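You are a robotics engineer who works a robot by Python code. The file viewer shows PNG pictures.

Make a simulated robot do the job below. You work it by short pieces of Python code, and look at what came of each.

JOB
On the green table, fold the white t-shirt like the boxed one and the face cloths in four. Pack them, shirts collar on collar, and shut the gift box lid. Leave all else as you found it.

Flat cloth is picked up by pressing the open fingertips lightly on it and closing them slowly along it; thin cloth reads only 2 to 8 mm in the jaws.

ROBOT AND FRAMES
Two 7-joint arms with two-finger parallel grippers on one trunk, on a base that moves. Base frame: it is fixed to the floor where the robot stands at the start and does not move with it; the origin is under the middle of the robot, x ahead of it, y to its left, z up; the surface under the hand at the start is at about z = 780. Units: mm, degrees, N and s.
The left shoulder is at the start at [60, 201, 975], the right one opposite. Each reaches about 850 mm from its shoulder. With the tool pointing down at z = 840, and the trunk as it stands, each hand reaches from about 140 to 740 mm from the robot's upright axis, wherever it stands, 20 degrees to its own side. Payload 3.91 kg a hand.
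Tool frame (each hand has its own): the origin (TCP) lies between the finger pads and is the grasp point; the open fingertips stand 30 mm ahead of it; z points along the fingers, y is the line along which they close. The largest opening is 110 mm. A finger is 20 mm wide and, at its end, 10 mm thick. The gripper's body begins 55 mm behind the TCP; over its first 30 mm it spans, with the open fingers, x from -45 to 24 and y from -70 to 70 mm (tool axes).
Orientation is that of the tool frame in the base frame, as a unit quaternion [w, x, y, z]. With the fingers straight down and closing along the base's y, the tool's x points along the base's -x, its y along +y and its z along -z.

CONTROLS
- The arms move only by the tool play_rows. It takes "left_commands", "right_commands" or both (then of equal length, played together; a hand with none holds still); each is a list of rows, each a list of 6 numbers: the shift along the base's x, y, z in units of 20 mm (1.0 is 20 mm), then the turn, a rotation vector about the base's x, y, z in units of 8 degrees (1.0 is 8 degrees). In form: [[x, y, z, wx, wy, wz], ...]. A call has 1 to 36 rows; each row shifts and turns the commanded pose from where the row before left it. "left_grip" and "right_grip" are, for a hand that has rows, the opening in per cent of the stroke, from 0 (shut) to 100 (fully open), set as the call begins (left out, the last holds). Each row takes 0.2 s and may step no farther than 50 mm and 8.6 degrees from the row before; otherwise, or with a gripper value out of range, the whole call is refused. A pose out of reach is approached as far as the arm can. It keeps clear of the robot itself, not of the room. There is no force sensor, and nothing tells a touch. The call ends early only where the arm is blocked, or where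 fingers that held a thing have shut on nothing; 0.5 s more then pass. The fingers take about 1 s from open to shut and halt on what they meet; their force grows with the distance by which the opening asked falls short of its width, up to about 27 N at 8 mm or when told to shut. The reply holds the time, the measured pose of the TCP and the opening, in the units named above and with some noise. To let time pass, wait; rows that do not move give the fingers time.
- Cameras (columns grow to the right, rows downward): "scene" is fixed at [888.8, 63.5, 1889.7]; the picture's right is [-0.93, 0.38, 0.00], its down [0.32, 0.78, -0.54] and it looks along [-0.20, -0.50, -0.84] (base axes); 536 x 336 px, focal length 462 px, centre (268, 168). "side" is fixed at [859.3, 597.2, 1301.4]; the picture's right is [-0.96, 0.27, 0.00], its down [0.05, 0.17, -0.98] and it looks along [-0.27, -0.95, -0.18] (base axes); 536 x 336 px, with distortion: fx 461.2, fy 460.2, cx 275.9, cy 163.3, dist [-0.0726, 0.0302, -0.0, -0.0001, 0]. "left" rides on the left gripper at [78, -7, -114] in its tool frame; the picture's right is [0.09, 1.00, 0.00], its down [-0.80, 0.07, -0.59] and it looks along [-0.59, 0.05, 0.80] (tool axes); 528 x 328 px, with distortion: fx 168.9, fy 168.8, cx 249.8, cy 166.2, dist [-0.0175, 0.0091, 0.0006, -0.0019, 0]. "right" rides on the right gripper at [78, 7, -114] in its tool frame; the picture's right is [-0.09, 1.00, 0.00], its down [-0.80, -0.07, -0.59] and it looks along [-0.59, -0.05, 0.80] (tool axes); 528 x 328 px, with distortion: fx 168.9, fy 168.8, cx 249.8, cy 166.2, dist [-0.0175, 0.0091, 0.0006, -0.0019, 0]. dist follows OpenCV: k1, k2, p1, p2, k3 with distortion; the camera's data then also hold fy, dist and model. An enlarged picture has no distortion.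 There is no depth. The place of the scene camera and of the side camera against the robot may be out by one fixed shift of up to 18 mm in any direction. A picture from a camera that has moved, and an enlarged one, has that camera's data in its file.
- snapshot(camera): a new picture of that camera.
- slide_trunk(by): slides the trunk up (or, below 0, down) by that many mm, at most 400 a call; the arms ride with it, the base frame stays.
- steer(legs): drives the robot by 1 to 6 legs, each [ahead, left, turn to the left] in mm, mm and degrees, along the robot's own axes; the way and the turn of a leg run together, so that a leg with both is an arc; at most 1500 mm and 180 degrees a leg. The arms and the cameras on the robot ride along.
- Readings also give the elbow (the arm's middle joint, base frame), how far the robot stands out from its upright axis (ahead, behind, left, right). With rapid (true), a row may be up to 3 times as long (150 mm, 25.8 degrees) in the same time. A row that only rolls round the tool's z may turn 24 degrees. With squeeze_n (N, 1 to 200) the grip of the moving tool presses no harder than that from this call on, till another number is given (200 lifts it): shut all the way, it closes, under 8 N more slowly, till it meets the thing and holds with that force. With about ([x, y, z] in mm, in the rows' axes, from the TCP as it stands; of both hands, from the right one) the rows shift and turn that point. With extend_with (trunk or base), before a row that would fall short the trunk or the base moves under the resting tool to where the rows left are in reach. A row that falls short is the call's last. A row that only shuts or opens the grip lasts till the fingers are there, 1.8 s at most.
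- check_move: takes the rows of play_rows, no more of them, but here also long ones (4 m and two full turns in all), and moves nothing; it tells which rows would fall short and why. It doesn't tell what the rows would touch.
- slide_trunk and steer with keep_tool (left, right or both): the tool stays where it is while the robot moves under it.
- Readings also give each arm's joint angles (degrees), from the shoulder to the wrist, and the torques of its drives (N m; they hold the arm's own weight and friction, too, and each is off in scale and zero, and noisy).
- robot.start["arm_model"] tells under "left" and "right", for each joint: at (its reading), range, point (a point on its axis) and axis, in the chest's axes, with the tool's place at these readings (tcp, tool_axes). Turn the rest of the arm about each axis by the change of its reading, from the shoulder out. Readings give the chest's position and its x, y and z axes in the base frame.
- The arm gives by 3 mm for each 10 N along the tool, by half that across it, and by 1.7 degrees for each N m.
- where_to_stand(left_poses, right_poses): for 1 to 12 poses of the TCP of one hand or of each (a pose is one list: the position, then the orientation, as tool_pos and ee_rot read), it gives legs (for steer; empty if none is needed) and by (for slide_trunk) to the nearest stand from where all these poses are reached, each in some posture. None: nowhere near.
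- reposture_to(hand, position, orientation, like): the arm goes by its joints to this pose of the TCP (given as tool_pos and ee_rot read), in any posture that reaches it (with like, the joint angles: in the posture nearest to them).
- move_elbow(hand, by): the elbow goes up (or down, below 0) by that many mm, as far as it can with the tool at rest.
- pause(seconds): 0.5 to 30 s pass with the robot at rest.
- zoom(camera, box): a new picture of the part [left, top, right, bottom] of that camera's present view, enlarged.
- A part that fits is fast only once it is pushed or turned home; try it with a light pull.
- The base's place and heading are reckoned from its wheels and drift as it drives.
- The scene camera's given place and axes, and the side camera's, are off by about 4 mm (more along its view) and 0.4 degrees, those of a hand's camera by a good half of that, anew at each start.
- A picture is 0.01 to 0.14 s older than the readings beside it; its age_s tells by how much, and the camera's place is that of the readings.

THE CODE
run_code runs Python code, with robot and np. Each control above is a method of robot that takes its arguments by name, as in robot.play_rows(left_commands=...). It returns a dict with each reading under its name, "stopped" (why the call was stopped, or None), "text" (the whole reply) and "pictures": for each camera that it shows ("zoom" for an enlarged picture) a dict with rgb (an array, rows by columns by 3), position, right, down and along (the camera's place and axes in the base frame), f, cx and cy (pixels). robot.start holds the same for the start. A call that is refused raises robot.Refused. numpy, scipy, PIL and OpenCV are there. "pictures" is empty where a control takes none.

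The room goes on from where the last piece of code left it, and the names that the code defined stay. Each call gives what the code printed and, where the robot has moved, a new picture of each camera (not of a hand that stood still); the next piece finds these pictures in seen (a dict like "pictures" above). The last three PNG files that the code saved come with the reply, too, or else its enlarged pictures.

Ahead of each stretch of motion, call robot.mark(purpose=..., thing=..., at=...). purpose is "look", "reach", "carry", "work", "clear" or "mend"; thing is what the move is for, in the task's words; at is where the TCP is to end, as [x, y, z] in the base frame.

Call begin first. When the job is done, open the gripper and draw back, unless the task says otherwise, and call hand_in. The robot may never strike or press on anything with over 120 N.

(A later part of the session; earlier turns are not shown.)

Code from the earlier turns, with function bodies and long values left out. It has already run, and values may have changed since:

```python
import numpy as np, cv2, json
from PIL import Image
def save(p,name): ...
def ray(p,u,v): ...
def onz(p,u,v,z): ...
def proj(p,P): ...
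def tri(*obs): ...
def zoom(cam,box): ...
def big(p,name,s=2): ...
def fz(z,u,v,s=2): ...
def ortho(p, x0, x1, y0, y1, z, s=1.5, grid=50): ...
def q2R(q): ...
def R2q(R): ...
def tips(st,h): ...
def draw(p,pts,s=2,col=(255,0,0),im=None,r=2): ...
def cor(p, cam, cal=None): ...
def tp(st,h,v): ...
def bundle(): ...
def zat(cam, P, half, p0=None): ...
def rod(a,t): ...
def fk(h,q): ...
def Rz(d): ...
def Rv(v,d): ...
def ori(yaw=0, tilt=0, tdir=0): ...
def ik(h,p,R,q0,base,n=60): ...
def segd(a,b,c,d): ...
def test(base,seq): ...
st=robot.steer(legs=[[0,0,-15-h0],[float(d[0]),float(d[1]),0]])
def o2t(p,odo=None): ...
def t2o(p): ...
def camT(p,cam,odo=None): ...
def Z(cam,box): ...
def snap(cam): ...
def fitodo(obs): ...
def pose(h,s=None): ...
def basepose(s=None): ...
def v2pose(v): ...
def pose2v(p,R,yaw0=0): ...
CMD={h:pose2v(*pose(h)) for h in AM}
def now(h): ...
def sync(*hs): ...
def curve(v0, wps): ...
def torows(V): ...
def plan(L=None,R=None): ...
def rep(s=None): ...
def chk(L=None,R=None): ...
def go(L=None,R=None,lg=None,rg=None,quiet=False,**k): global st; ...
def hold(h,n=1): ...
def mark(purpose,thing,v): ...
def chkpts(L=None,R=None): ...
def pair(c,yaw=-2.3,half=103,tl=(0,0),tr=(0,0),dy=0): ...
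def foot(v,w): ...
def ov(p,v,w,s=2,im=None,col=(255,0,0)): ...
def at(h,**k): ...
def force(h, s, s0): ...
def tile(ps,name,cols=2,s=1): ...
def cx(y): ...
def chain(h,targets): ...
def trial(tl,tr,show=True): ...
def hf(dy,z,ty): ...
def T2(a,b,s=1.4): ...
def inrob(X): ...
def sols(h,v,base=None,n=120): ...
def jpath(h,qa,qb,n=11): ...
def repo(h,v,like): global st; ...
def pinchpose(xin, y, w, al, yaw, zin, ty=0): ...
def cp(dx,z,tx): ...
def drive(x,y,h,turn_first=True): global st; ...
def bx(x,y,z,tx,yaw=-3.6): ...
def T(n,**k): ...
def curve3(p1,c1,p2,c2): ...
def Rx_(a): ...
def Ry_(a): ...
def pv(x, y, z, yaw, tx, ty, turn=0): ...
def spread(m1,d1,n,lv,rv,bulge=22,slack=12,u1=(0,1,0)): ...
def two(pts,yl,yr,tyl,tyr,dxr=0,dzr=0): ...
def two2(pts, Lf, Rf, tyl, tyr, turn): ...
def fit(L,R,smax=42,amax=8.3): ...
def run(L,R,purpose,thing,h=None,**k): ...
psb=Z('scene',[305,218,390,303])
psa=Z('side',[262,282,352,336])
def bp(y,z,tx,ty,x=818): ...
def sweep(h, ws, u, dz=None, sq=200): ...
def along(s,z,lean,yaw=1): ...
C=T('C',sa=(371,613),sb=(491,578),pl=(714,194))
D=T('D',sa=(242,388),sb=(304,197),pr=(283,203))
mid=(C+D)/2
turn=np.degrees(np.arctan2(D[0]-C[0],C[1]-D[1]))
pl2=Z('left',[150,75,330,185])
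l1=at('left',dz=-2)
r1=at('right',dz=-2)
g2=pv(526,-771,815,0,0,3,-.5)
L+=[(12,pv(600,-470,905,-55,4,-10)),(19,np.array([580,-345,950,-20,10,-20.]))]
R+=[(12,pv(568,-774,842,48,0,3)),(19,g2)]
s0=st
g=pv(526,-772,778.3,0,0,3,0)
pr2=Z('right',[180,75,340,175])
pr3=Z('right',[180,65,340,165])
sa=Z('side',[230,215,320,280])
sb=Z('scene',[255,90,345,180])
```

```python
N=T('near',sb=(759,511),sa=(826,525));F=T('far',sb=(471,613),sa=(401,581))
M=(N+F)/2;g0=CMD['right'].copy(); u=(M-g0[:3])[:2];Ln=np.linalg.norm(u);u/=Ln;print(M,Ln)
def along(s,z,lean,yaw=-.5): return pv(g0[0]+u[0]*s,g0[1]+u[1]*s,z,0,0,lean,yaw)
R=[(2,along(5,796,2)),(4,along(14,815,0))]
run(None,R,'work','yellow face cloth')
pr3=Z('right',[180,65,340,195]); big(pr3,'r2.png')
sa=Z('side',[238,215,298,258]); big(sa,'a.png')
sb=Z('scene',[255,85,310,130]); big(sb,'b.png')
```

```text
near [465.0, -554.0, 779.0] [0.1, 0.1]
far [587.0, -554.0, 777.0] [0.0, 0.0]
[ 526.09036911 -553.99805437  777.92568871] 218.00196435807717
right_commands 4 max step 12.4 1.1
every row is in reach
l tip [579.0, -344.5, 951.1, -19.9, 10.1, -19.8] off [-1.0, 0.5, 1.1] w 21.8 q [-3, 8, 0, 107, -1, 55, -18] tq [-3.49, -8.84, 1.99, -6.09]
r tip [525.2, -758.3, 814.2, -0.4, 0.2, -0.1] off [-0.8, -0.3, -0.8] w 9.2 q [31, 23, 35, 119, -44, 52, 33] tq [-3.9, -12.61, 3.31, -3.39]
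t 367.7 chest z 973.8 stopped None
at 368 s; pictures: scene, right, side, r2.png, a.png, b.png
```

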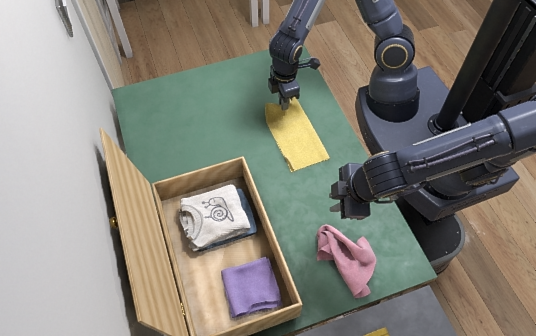

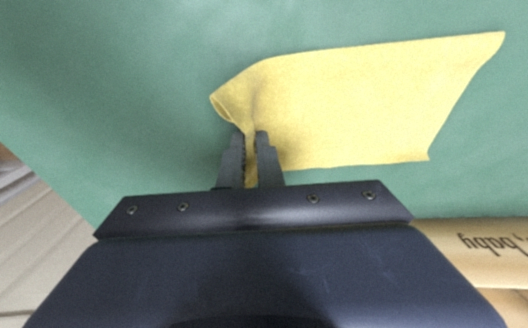

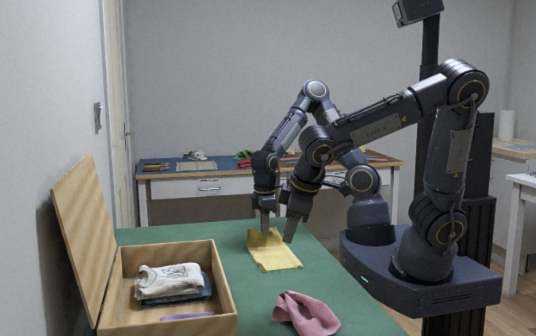

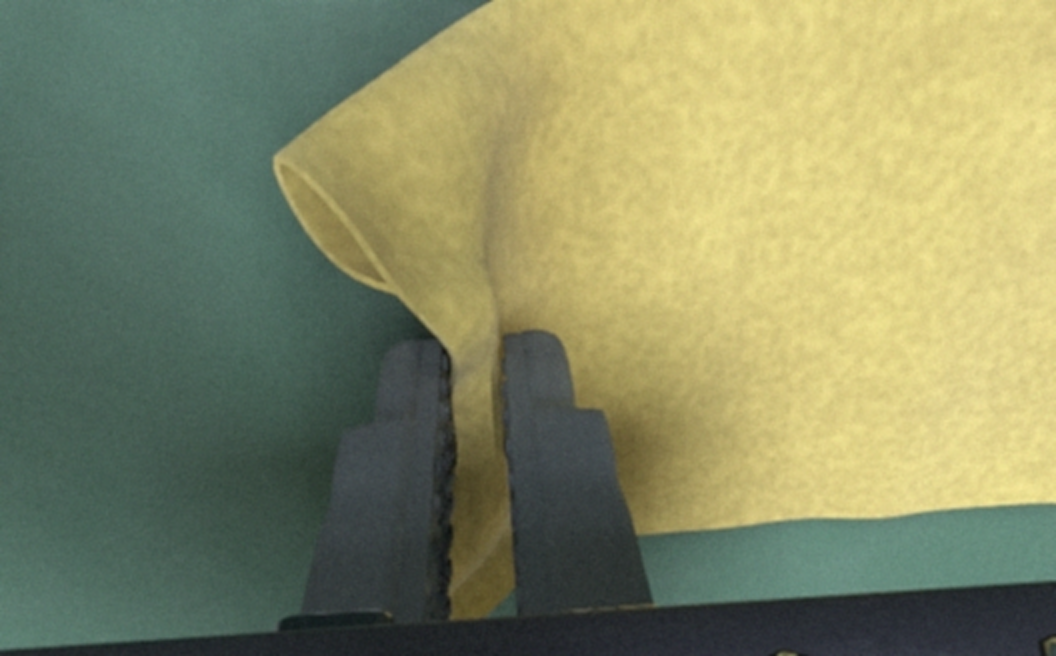

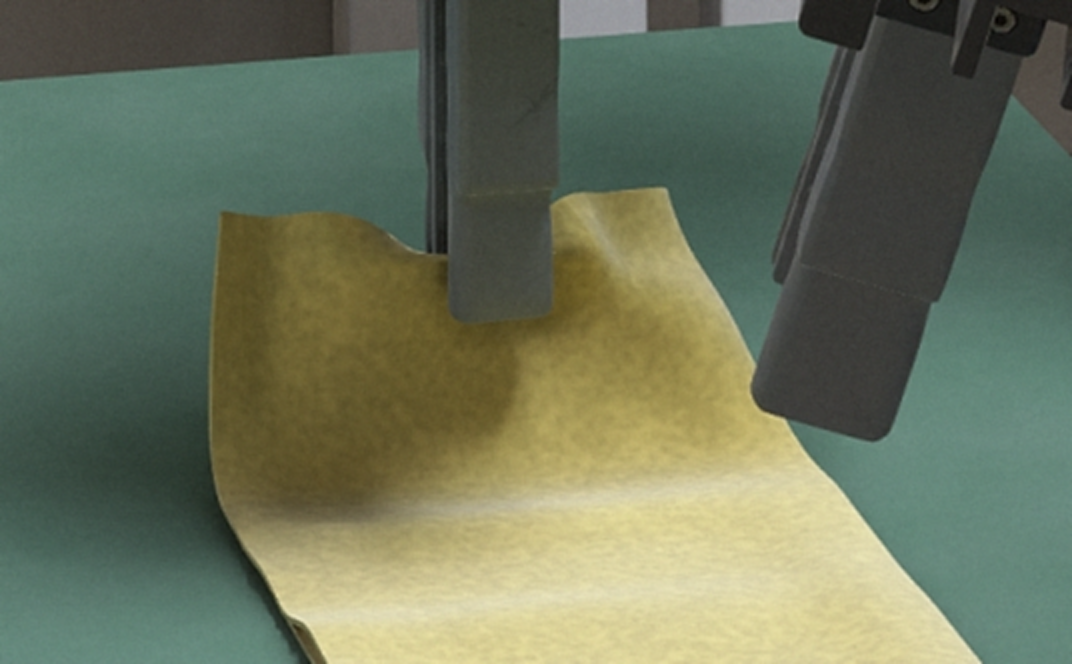

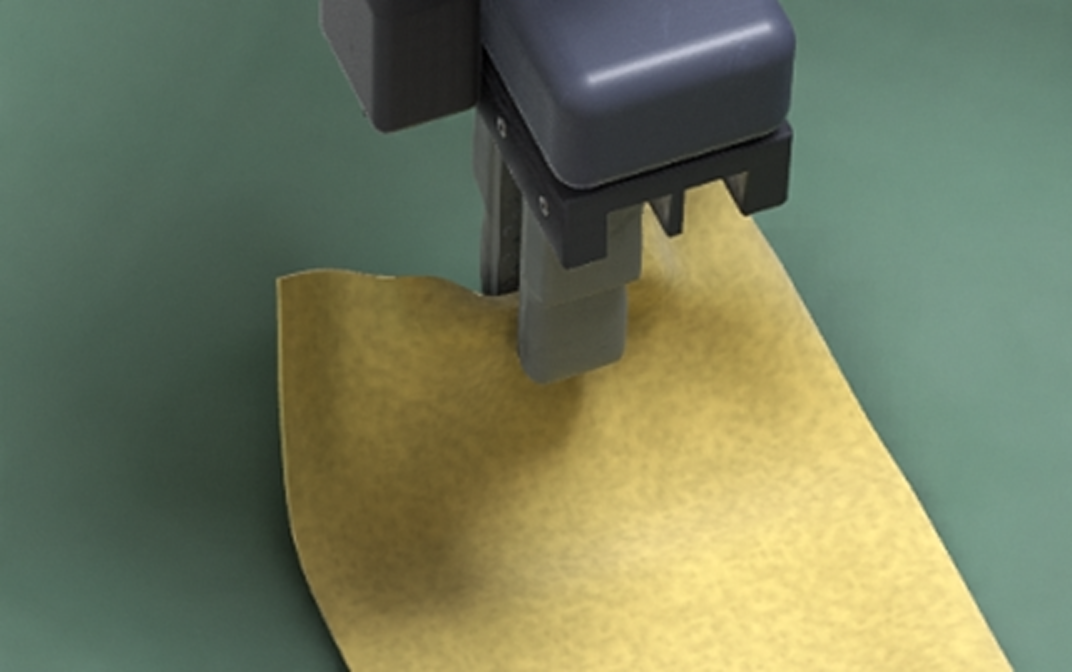

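```python
R=[(3,along(42,843,-5)),(7,along(92,860,-13))]
run(None,R,'work','yellow face cloth')
pr3=Z('right',[150,40,350,195]); big(pr3,'r2.png')
sa=Z('side',[230,200,330,280]); big(sa,'a.png')
sb=Z('scene',[250,95,340,180]); big(sb,'b.png')
```

```text
right_commands 7 max step 17.3 2.4
every row is in reach
l tip [578.9, -344.2, 951.0, -20.0, 10.0, -19.9] off [-1.1, 0.8, 1.0] w 21.8 q [-3, 8, 0, 107, -1, 55, -18] tq [-3.44, -9.1, 1.97, -6.03]
r tip [525.5, -679.9, 858.8, -0.3, -0.2, -13.1] off [-0.6, 0.1, -1.2] w 8.8 q [8, 28, 37, 115, -49, 70, 57] tq [-4.13, -11.8, 3.6, -4.21]
t 369.5 chest z 974.1 stopped None
at 370 s; pictures: scene, right, side, r2.png, a.png, b.png
```

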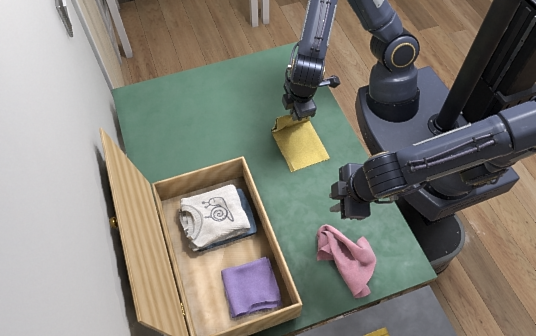

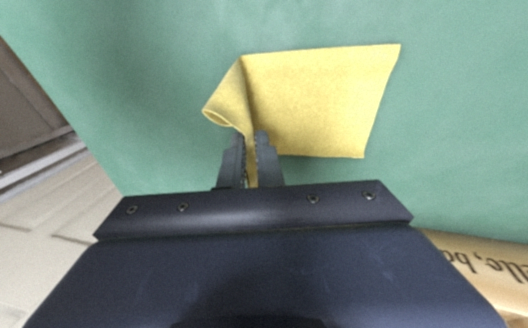

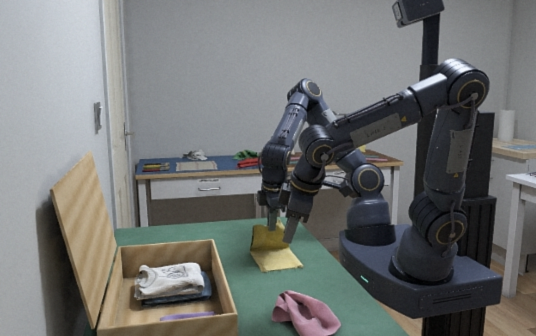

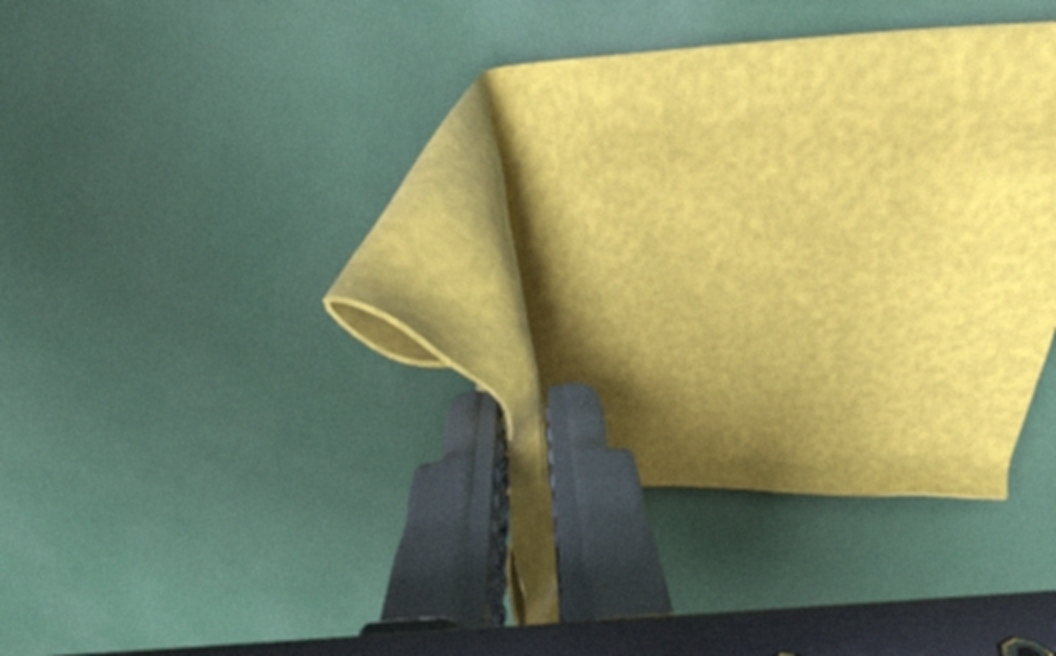

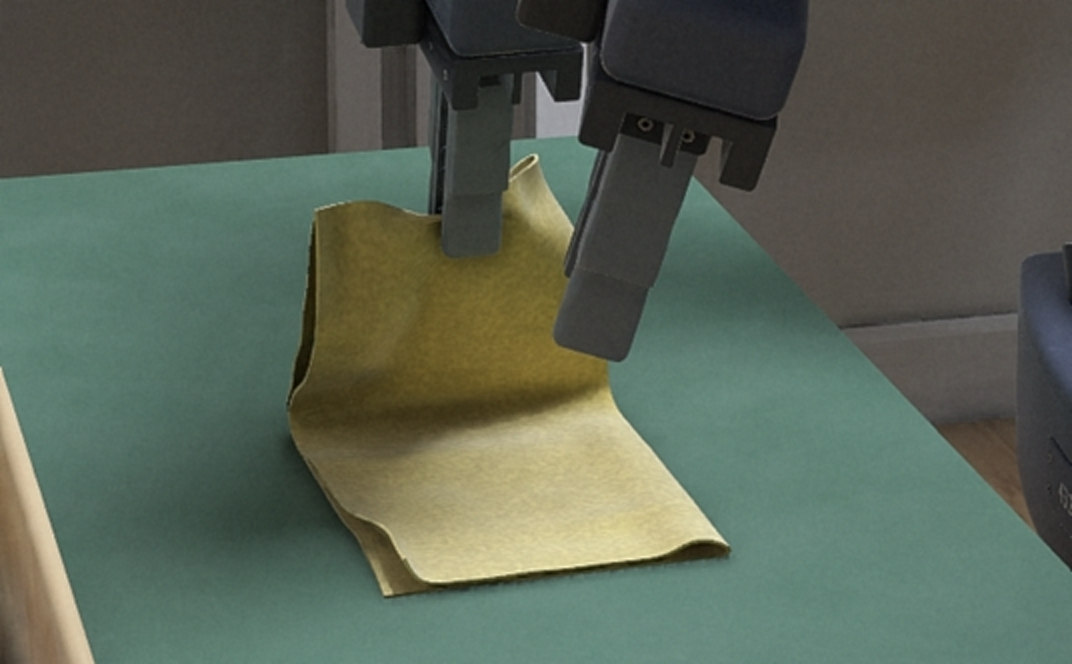

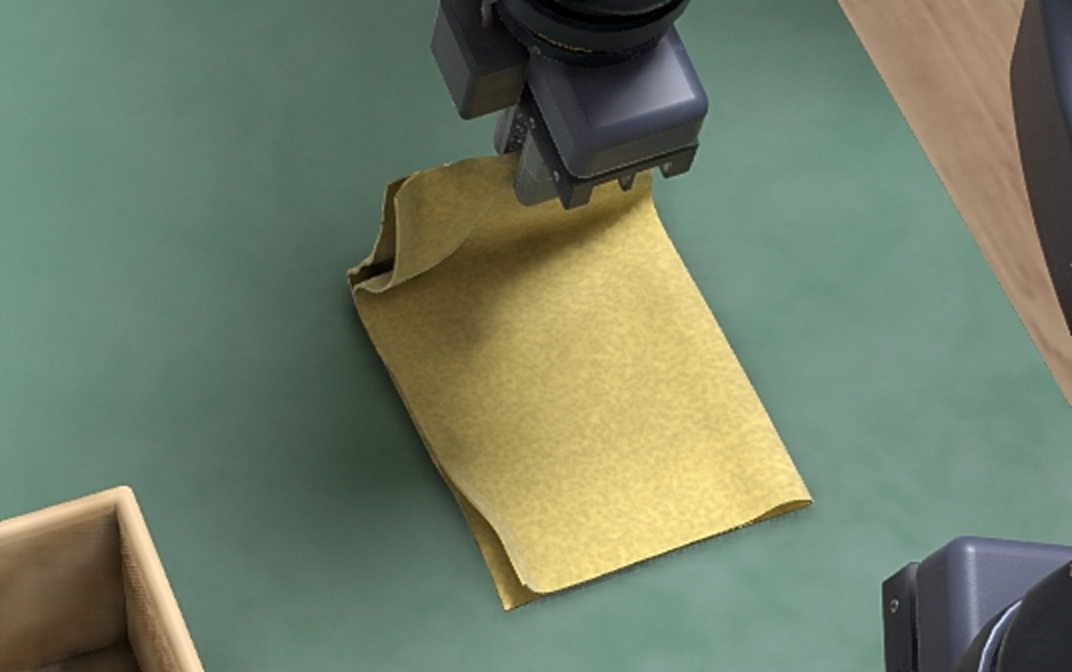

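```python
R=[(4,along(143,842,-21)),(8,along(Ln-34,801,-27))]
run(None,R,'work','yellow face cloth')
pr3=Z('right',[130,30,390,190]); big(pr3,'r2.png')
sa=Z('side',[235,215,325,280]); big(sa,'a.png')
pl3=Z('left',[60,0,220,110]); big(pl3,'l.png')
```

```text
right_commands 8 max step 18.7 2.3
every row is in reach
l tip [579.0, -343.9, 950.9, -20.0, 10.0, -19.9] off [-1.0, 1.1, 0.9] w 21.8 q [-3, 8, 0, 107, -1, 55, -18] tq [-3.45, -8.94, 2.03, -6.03]
r tip [525.5, -587.5, 800.0, -0.5, -0.2, -27.1] off [-0.5, 0.5, -1.0] w 9.2 q [-14, 52, 30, 104, -57, 81, 79] tq [-6.2, -15.75, 4.42, -2.65]
t 371.5 chest z 974.1 stopped None
at 372 s; pictures: scene, right, side, r2.png, a.png, l.png
```

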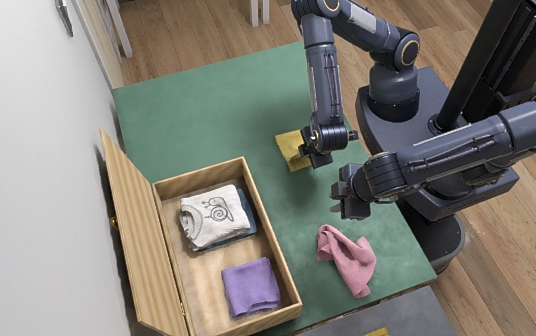

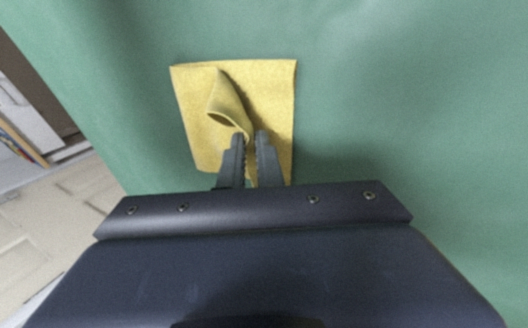

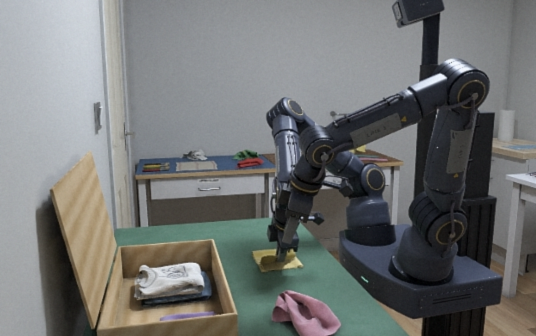

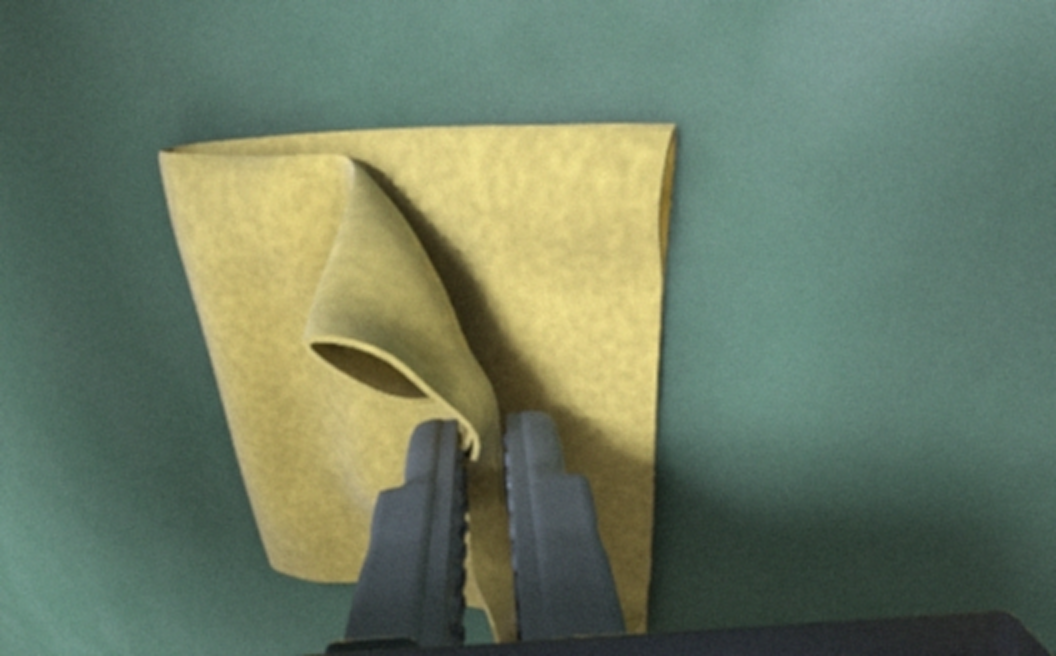

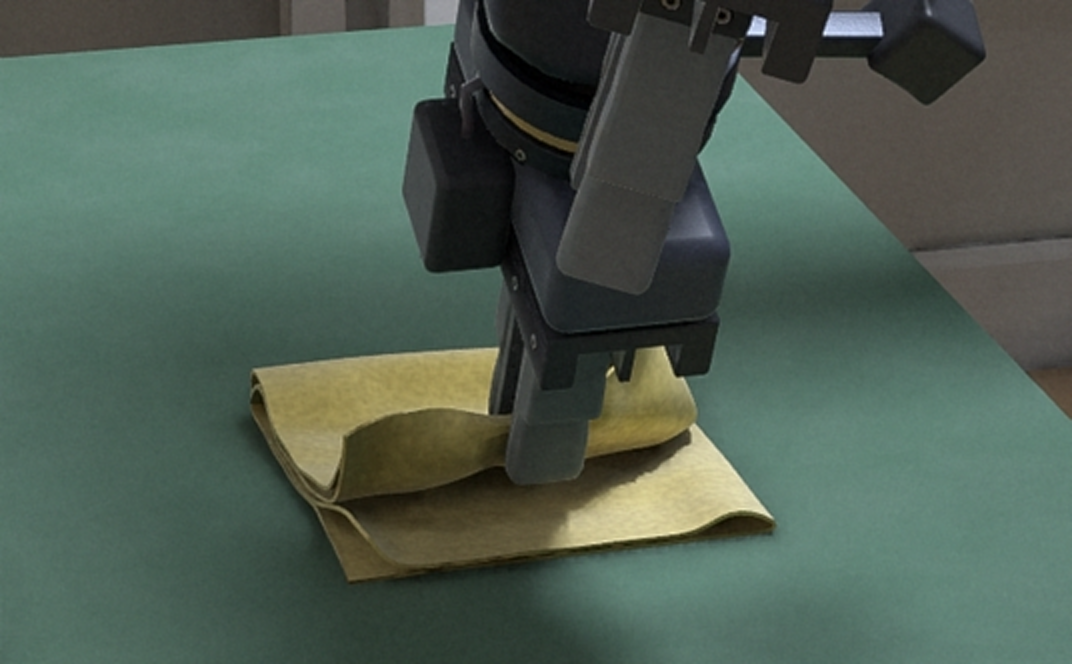

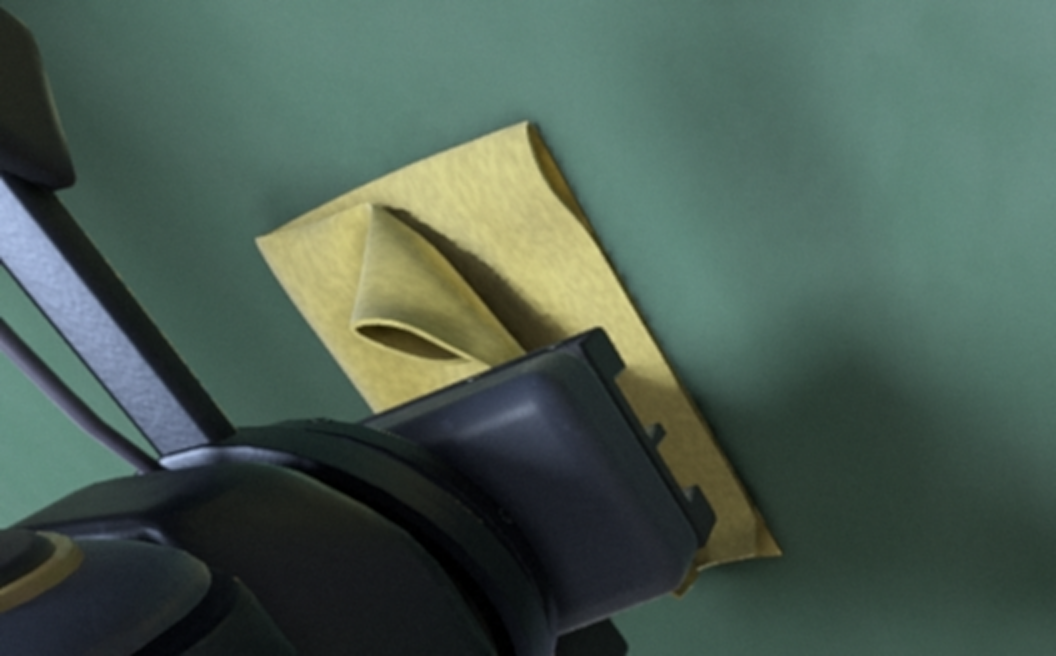

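```python
K=T('corner',pr3=(310,345),pl3=(353,325));T('kink',pr3=(350,158),pl3=(372,204));T('lip',pr3=(430,397),pl3=(472,359))
Fn=T('fold near',pr3=(160,152),pl3=(256,240));Ff=T('fold far',sa=(253,372),pr3=(270,567));N=T('near',pr3=(675,124),pl3=(529,122),sa=(775,524))
T('far corner',sa=(345,436),pr3=(500,660)) if False else None
print(N[1]-Fn[1],F[1]-Ff[1])
```

```text
corner [489.0, -601.0, 831.0] [0.8, 0.8]
kink [467.0, -623.0, 783.0] [0.0, 0.0]
lip [506.0, -592.0, 812.0] [0.5, 0.5]
fold near [464.0, -680.0, 783.0] [0.1, 0.1]
fold far [585.0, -680.0, 791.0] [1.6, 1.6]
near [466.0, -555.0, 779.0] [0.1, 0.5, 0.5]
125.833118440465 126.34960713509247
at 372 s; pictures: none, as the robot has not moved
```

```python
e=along(Ln-23,799,-28)
mark('work','yellow face cloth',e);go(None,[(3,e)],quiet=True)
mark('clear','yellow face cloth',along(Ln+26,830,0))
go(None,[(2,e)],rg=28,quiet=True)
R=[(3,along(Ln-8,794,-16)),(7,along(Ln+20,792,-3)),(10,along(Ln+28,830,2))]
run(None,R,'clear','yellow face cloth')
pr3=Z('right',[70,30,330,190]); big(pr3,'r2.png')
sa=Z('side',[235,215,325,280]); big(sa,'a.png')
pl3=Z('left',[60,0,220,110]); big(pl3,'l.png')
```

```text
right_commands 10 max step 17.6 4.5
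every row is in reach
l tip [578.9, -344.1, 951.0, -20.0, 10.0, -19.9] off [-1.1, 0.9, 1.0] w 21.8 q [-3, 8, 0, 107, -1, 55, -18] tq [-3.52, -8.57, 1.96, -5.91]
r tip [525.0, -526.6, 829.5, -0.4, 0.2, 1.9] off [-1.1, -0.6, -0.5] w 28.2 q [0, 44, 44, 109, -51, 62, 73] tq [-5.93, -13.29, 4.76, -3.55]
t 375.9 chest z 974.8 stopped None
at 376 s; pictures: scene, right, side, r2.png, a.png, l.png
```

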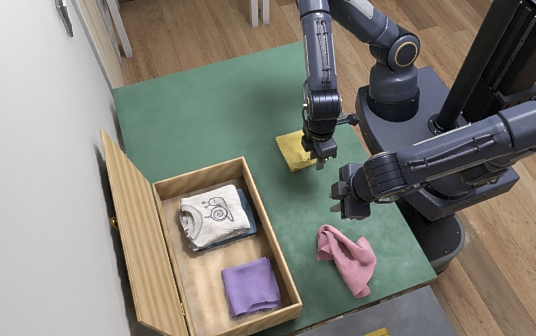

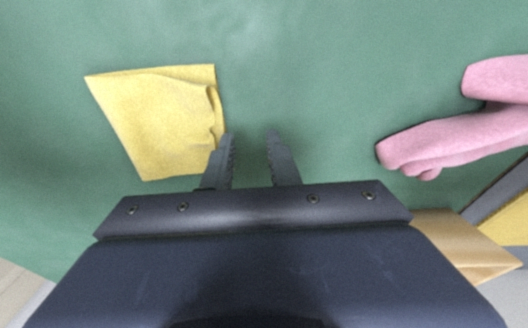

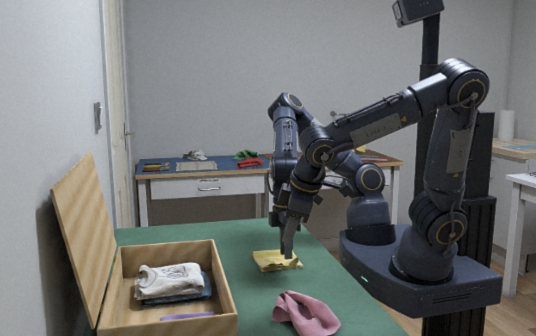

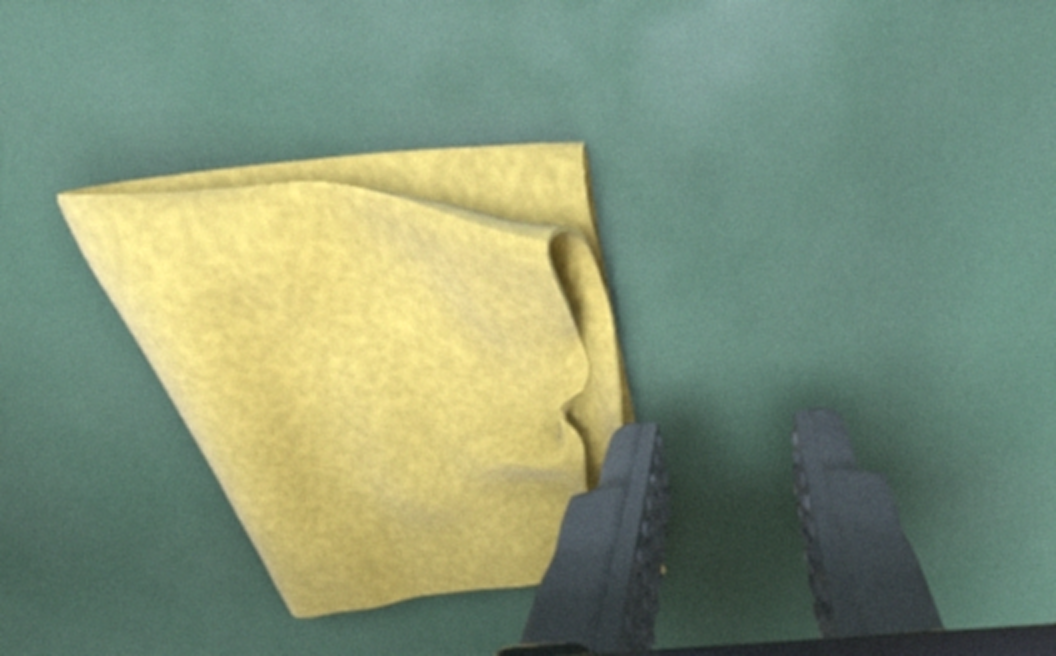

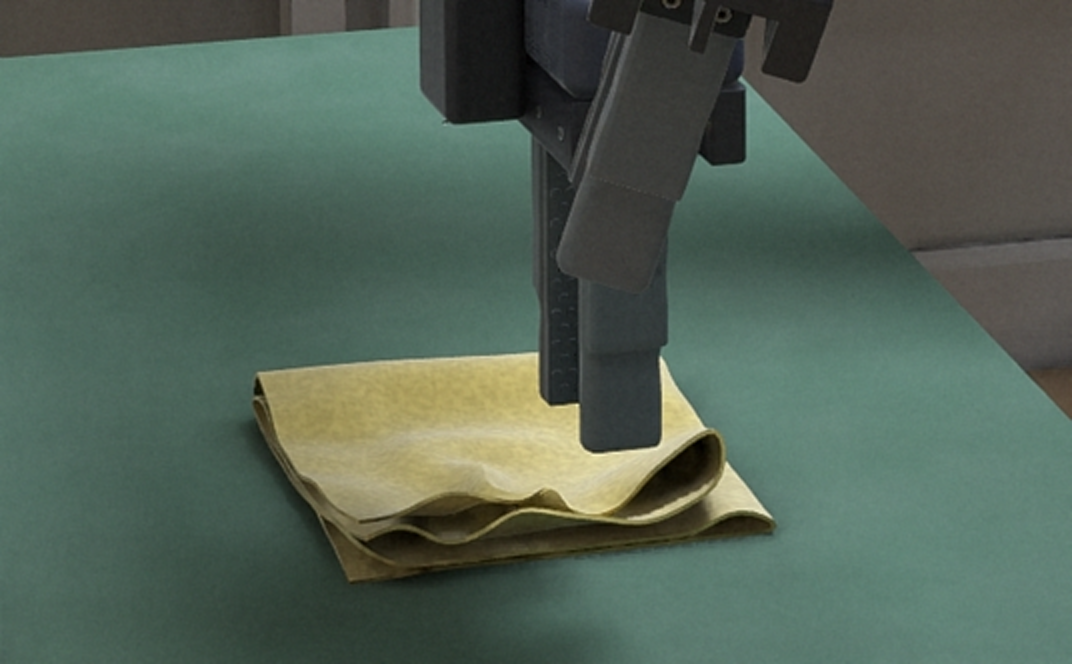

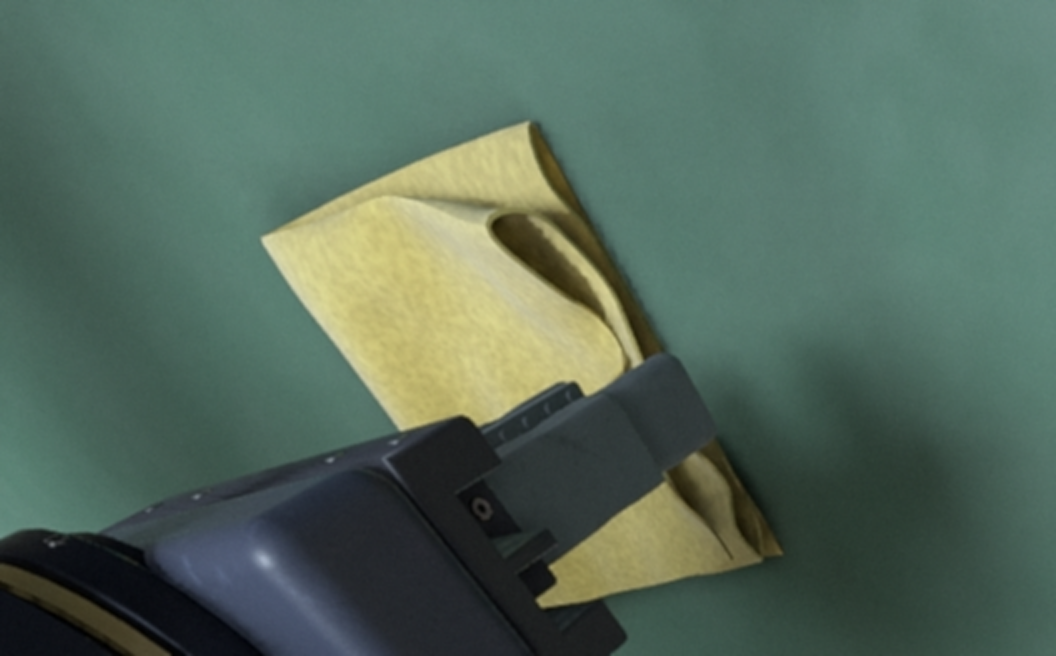

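```python
Fn=T('fold near',pr3=(57,195),pl3=(261,240));Ff=T('fold far',sa=(256,376),pr3=(295,615))
Mf=(Fn+Ff)/2;print(Mf)
gp=pv(Mf[0],Mf[1]+11,802,0,0,5,0)
L=[(3,at('left',dy=-5)),(10,np.array([548,-530,915,-10,5,-8.])),(14,np.array([529,-650,855,-2,0,2.])),(17,gp)]
R=[(3,at('right',dz=45,dy=-50)),(9,np.array([490,-790,915,25,5,14.])),(14,np.array([470,-860,920,50,8,22.]))]
run(L,R,'reach','yellow face cloth',h='left',lg=30)
pl3=Z('left',[130,40,390,200]); Image.fromarray(ov(pl3,pv(gp[0],gp[1],785,0,0,5,0),30)).save('l.png')
big(psb,'b.png');big(psa,'a.png')
```

```text
fold near [464.0, -673.0, 786.0] [0.4, 0.4]
fold far [586.0, -674.0, 791.0] [0.6, 0.6]
[ 524.76429324 -673.48407152  788.54622969]
left_commands 20 max step 32.6 3.1
right_commands 20 max step 39.5 5.4
every row is in reach
l tip [523.6, -663.1, 802.9, -0.1, -0.1, 4.9] off [-1.2, -0.6, 0.9] w 29.9 q [-49, 58, 0, 83, -19, 59, 62] tq [-4.64, -17.82, 1.22, -5.28]
r tip [469.7, -860.8, 918.9, 49.7, 8.1, 22.2] off [-0.3, -0.8, -1.1] w 28.2 q [74, -2, 39, 112, 9, 65, -90] tq [-2.27, -9.73, 1.75, -4.71]
t 381.1 chest z 974.8 stopped None
at 381 s; pictures: scene, right, left, side, l.png, b.png, a.png
```

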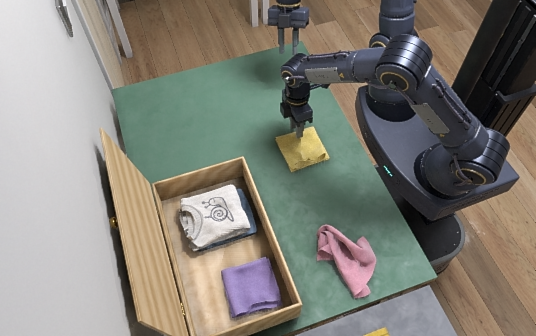

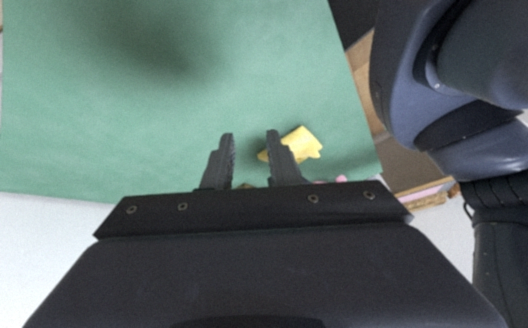

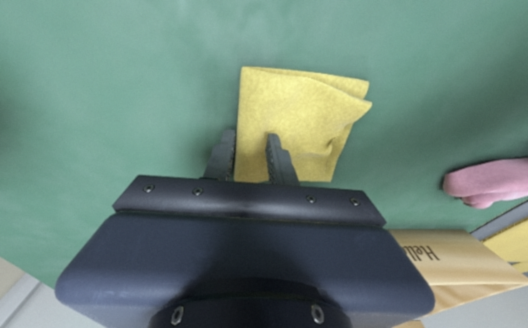

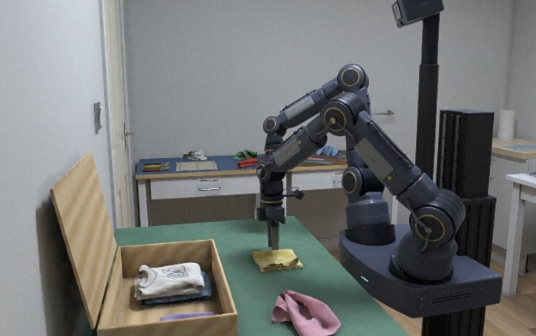

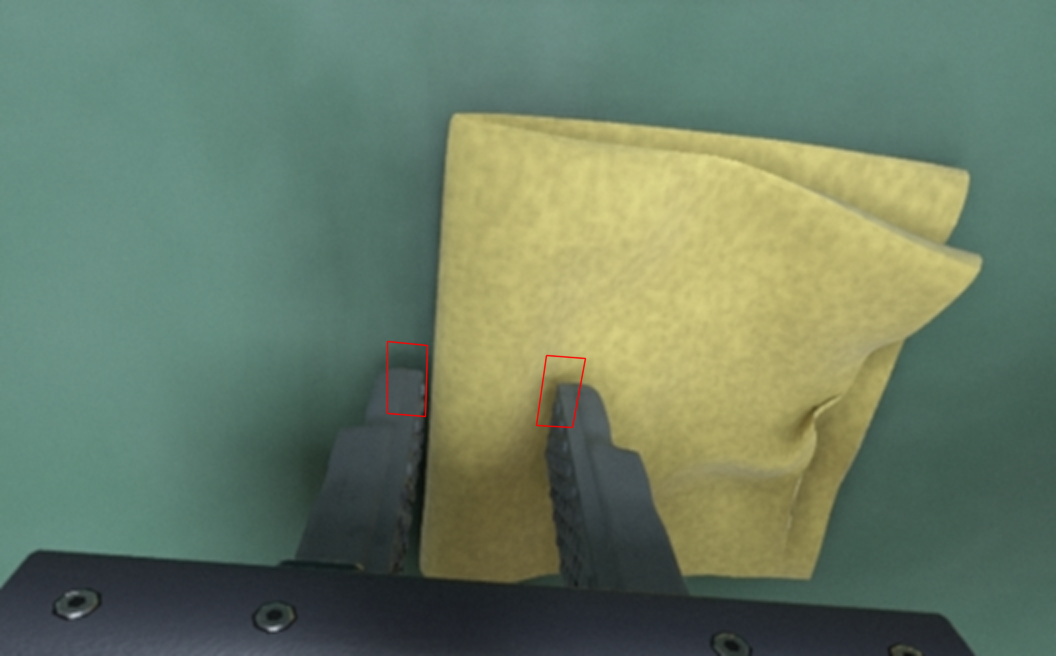

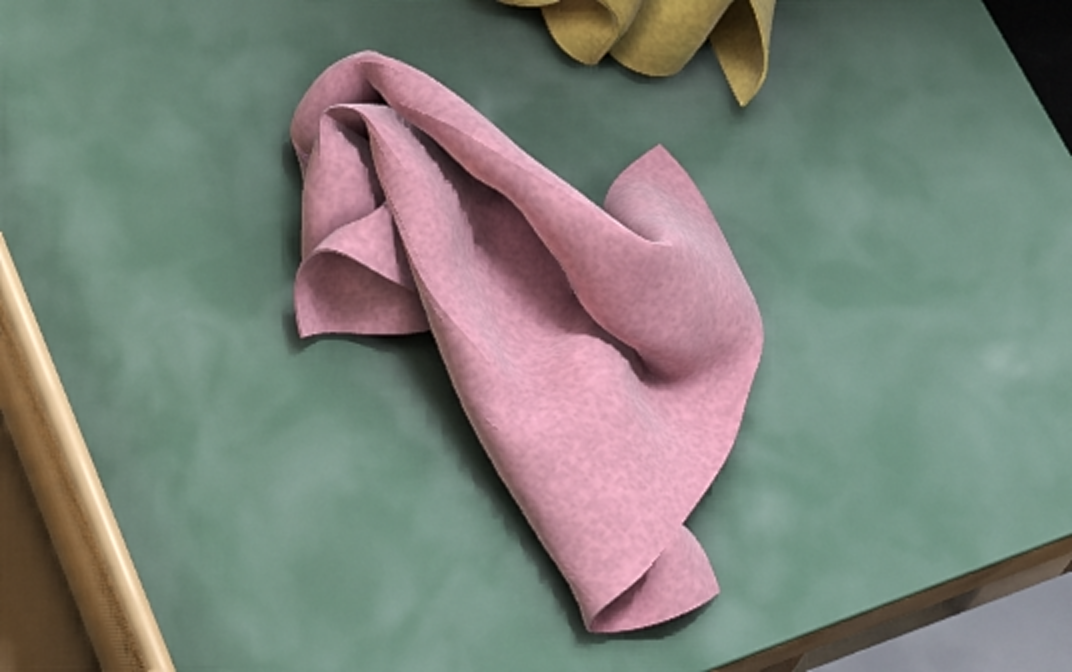

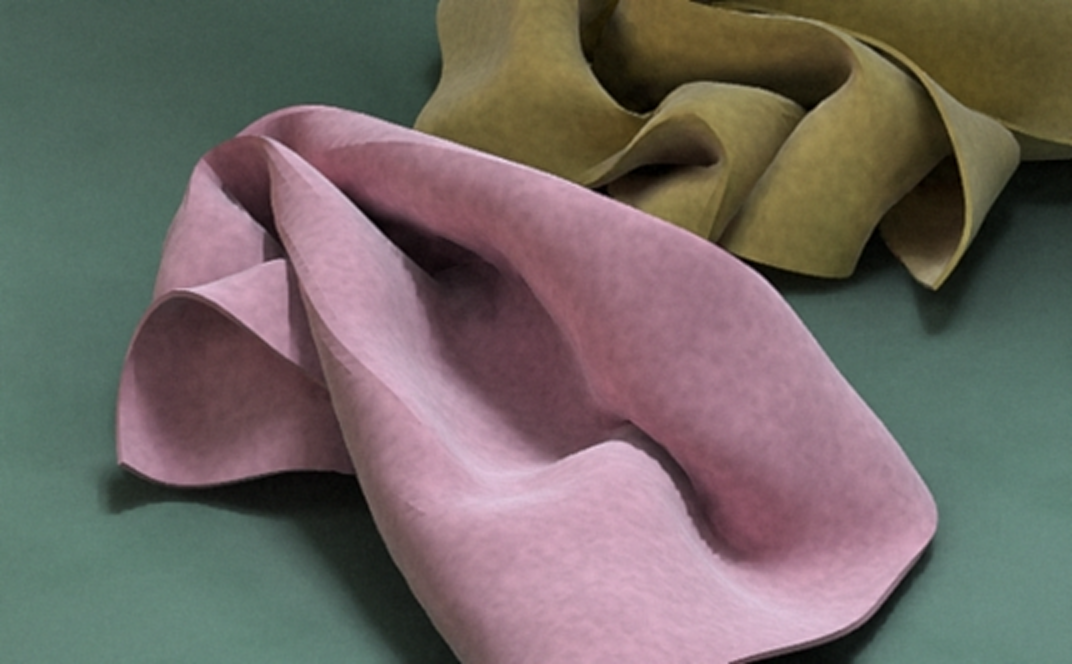

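```python
s0=st
g=pv(525.5,-663.5,779.8,0,0,5,0)
mark('reach','yellow face cloth',g)
go([(3,g)],None); print(force('left',st,s0))
pl2=Z('left',[180,75,340,175])
sweep('left',[(22,4),(14,4),(0,3)],(0,1),dz=[.3,.3,.3])
pl3=Z('left',[180,55,380,180]); tile([pl2,pl3],'l.png',1,2)
sa=Z('side',[235,215,325,280]); big(sa,'a.png')
pr3=Z('right',[250,115,330,172]); big(pr3,'r.png')
```

```text
l tip [524.4, -663.6, 782.0, -0.1, -0.1, 4.9] off [-1.1, -0.1, 2.2] w 29.9 q [-48, 60, 0, 83, -19, 57, 62] tq [-4.92, -16.51, 0.81, -4.06]
r tip [469.0, -859.9, 919.2, 49.7, 8.1, 22.2] off [-1.0, 0.1, -0.8] w 28.2 q [74, -3, 39, 113, 9, 65, -90] tq [-2.11, -8.32, 2.07, -5.14]
t 382.1 chest z 974.9 stopped None
[ 0.9 -0.5  2.5]
l tip [524.2, -654.0, 784.4, 0.0, -0.1, 5.0] off [-1.3, -1.5, 3.7] w 6.5 q [-48, 59, -1, 85, -19, 56, 62] tq [-3.15, -14.5, -0.2, -2.71]
r tip [469.0, -860.1, 918.9, 49.7, 8.1, 22.2] off [-1.0, -0.1, -1.1] w 28.2 q [74, -3, 39, 113, 9, 65, -90] tq [-2.15, -8.57, 1.94, -5.02]
t 384.4 chest z 974.8 stopped None
at 384 s; pictures: scene, left, side, l.png, a.png, r.png
```

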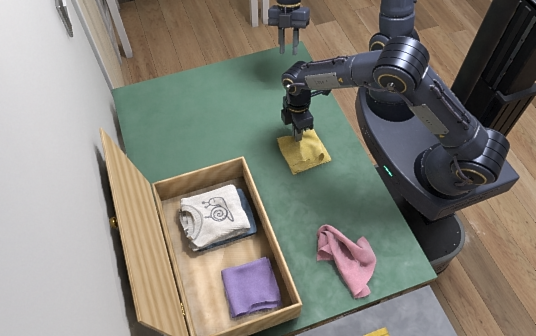

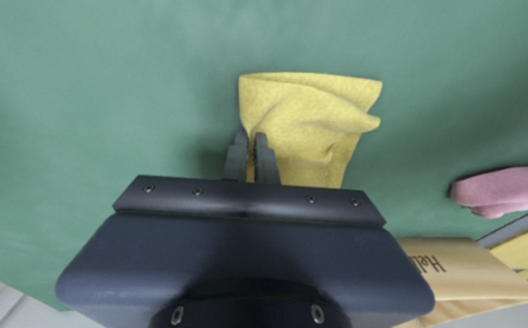

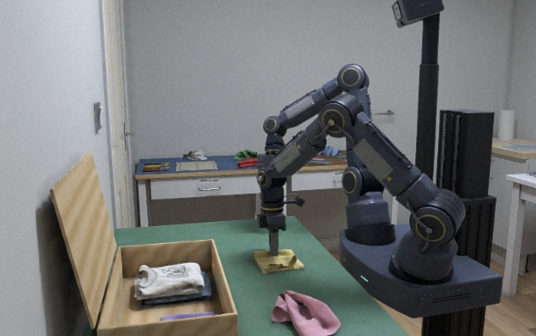

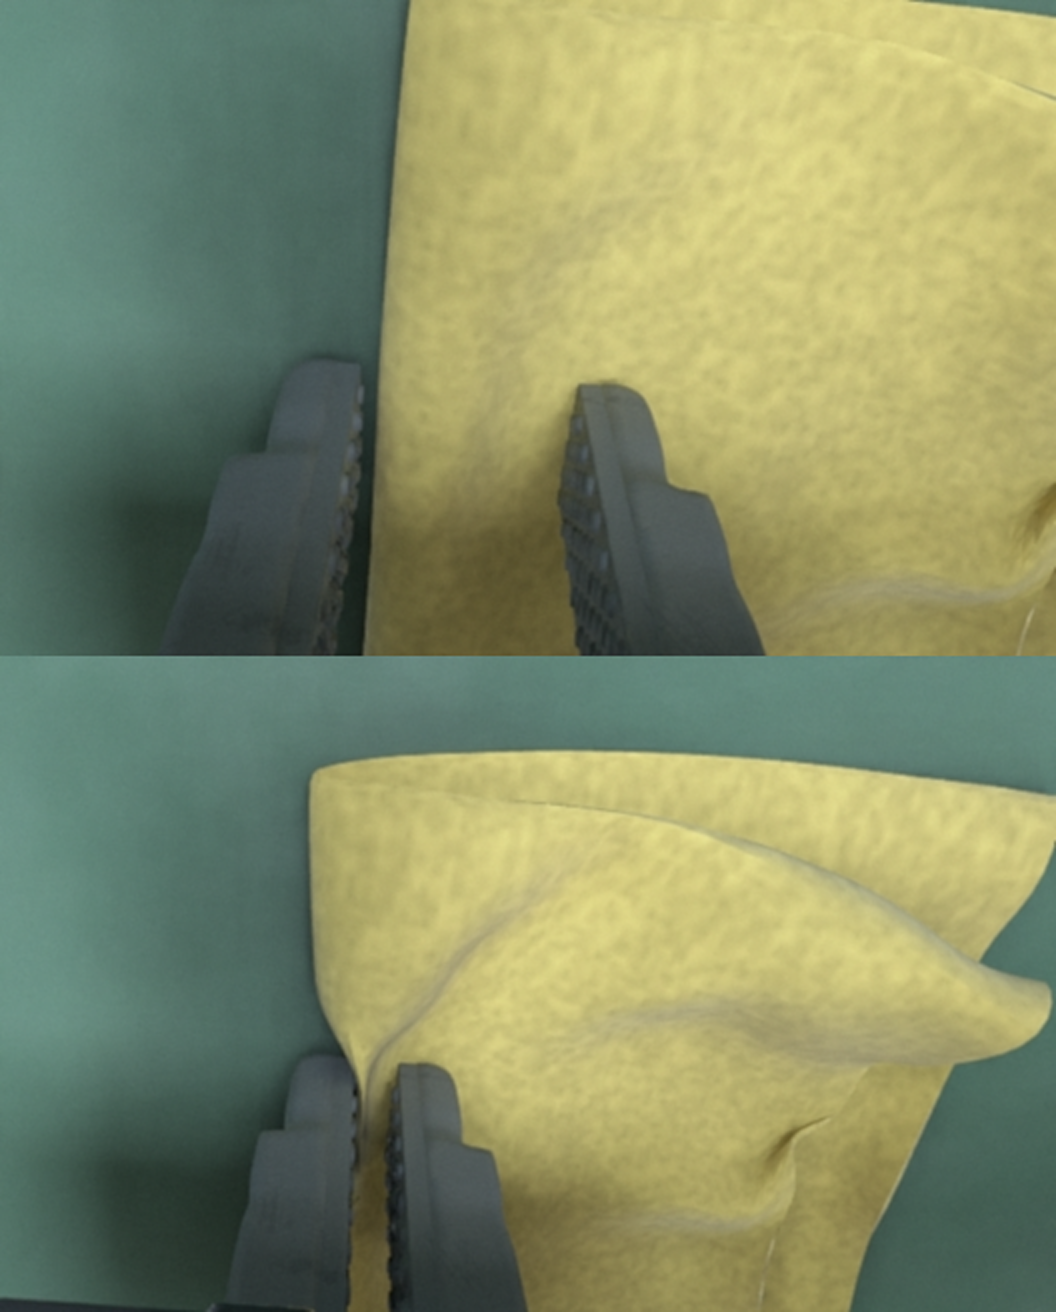

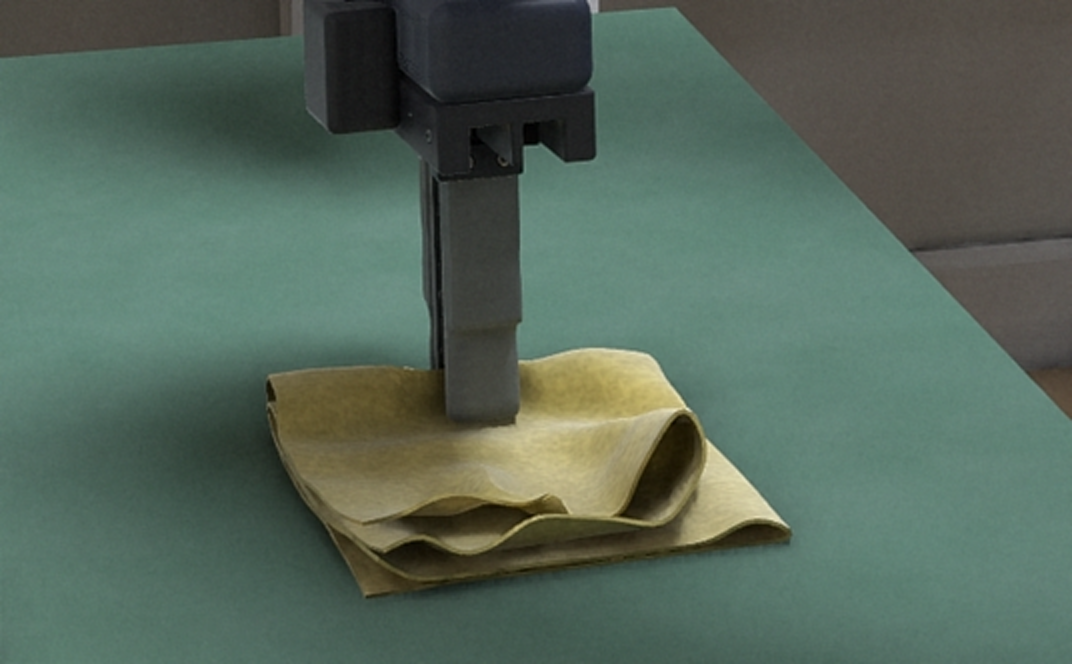

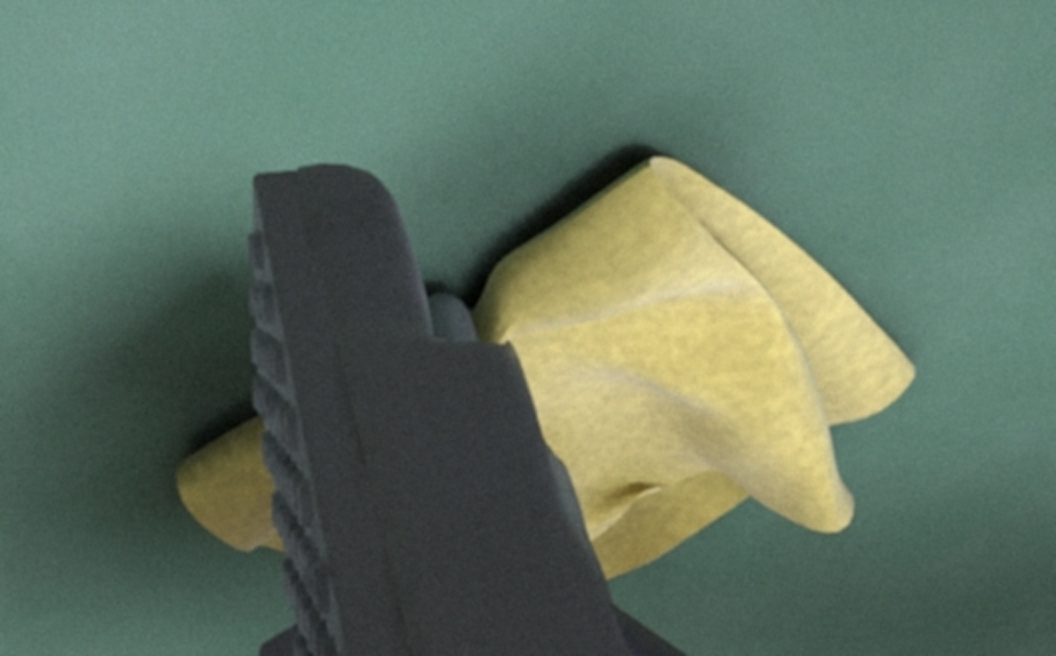

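```python
over=pv(820,-228,955,0,7,3,-2.3)
L=[(2,at('left',z=800,dy=4)),(6,pv(537,-612,890,0,2,2,-1)),(11,pv(620,-480,1000,0,8,0,-2)),(16,pv(755,-310,1020,0,11,0,-2.3)),(19,pv(812,-242,1000,0,10,1,-2.3)),(22,over),(24,over)]
run(L,None,'carry','yellow face cloth',h='left')
sa=Z('side',[110,205,260,336]); big(sa,'a.png')
sb=Z('scene',[180,200,310,336]); big(sb,'b.png')
pl3=Z('left',[150,30,370,170]); big(pl3,'l.png')
```

```text
left_commands 29 max step 39.8 1.6
every row is in reach
l tip [819.2, -227.7, 955.8, -2.1, 7.3, 2.8] off [-0.8, 0.3, 0.8] w 2.7 q [-2, 53, -7, 33, -17, 86, -5] tq [-7.25, -20.77, 0.64, -6.57]
r tip [469.2, -859.8, 919.5, 49.7, 8.0, 22.0] off [-0.8, 0.2, -0.5] w 28.2 q [74, -3, 39, 112, 9, 65, -91] tq [-2.0, -8.78, 1.87, -4.89]
t 390.4 chest z 974.8 stopped None
at 391 s; pictures: scene, left, side, a.png, b.png, l.png
```

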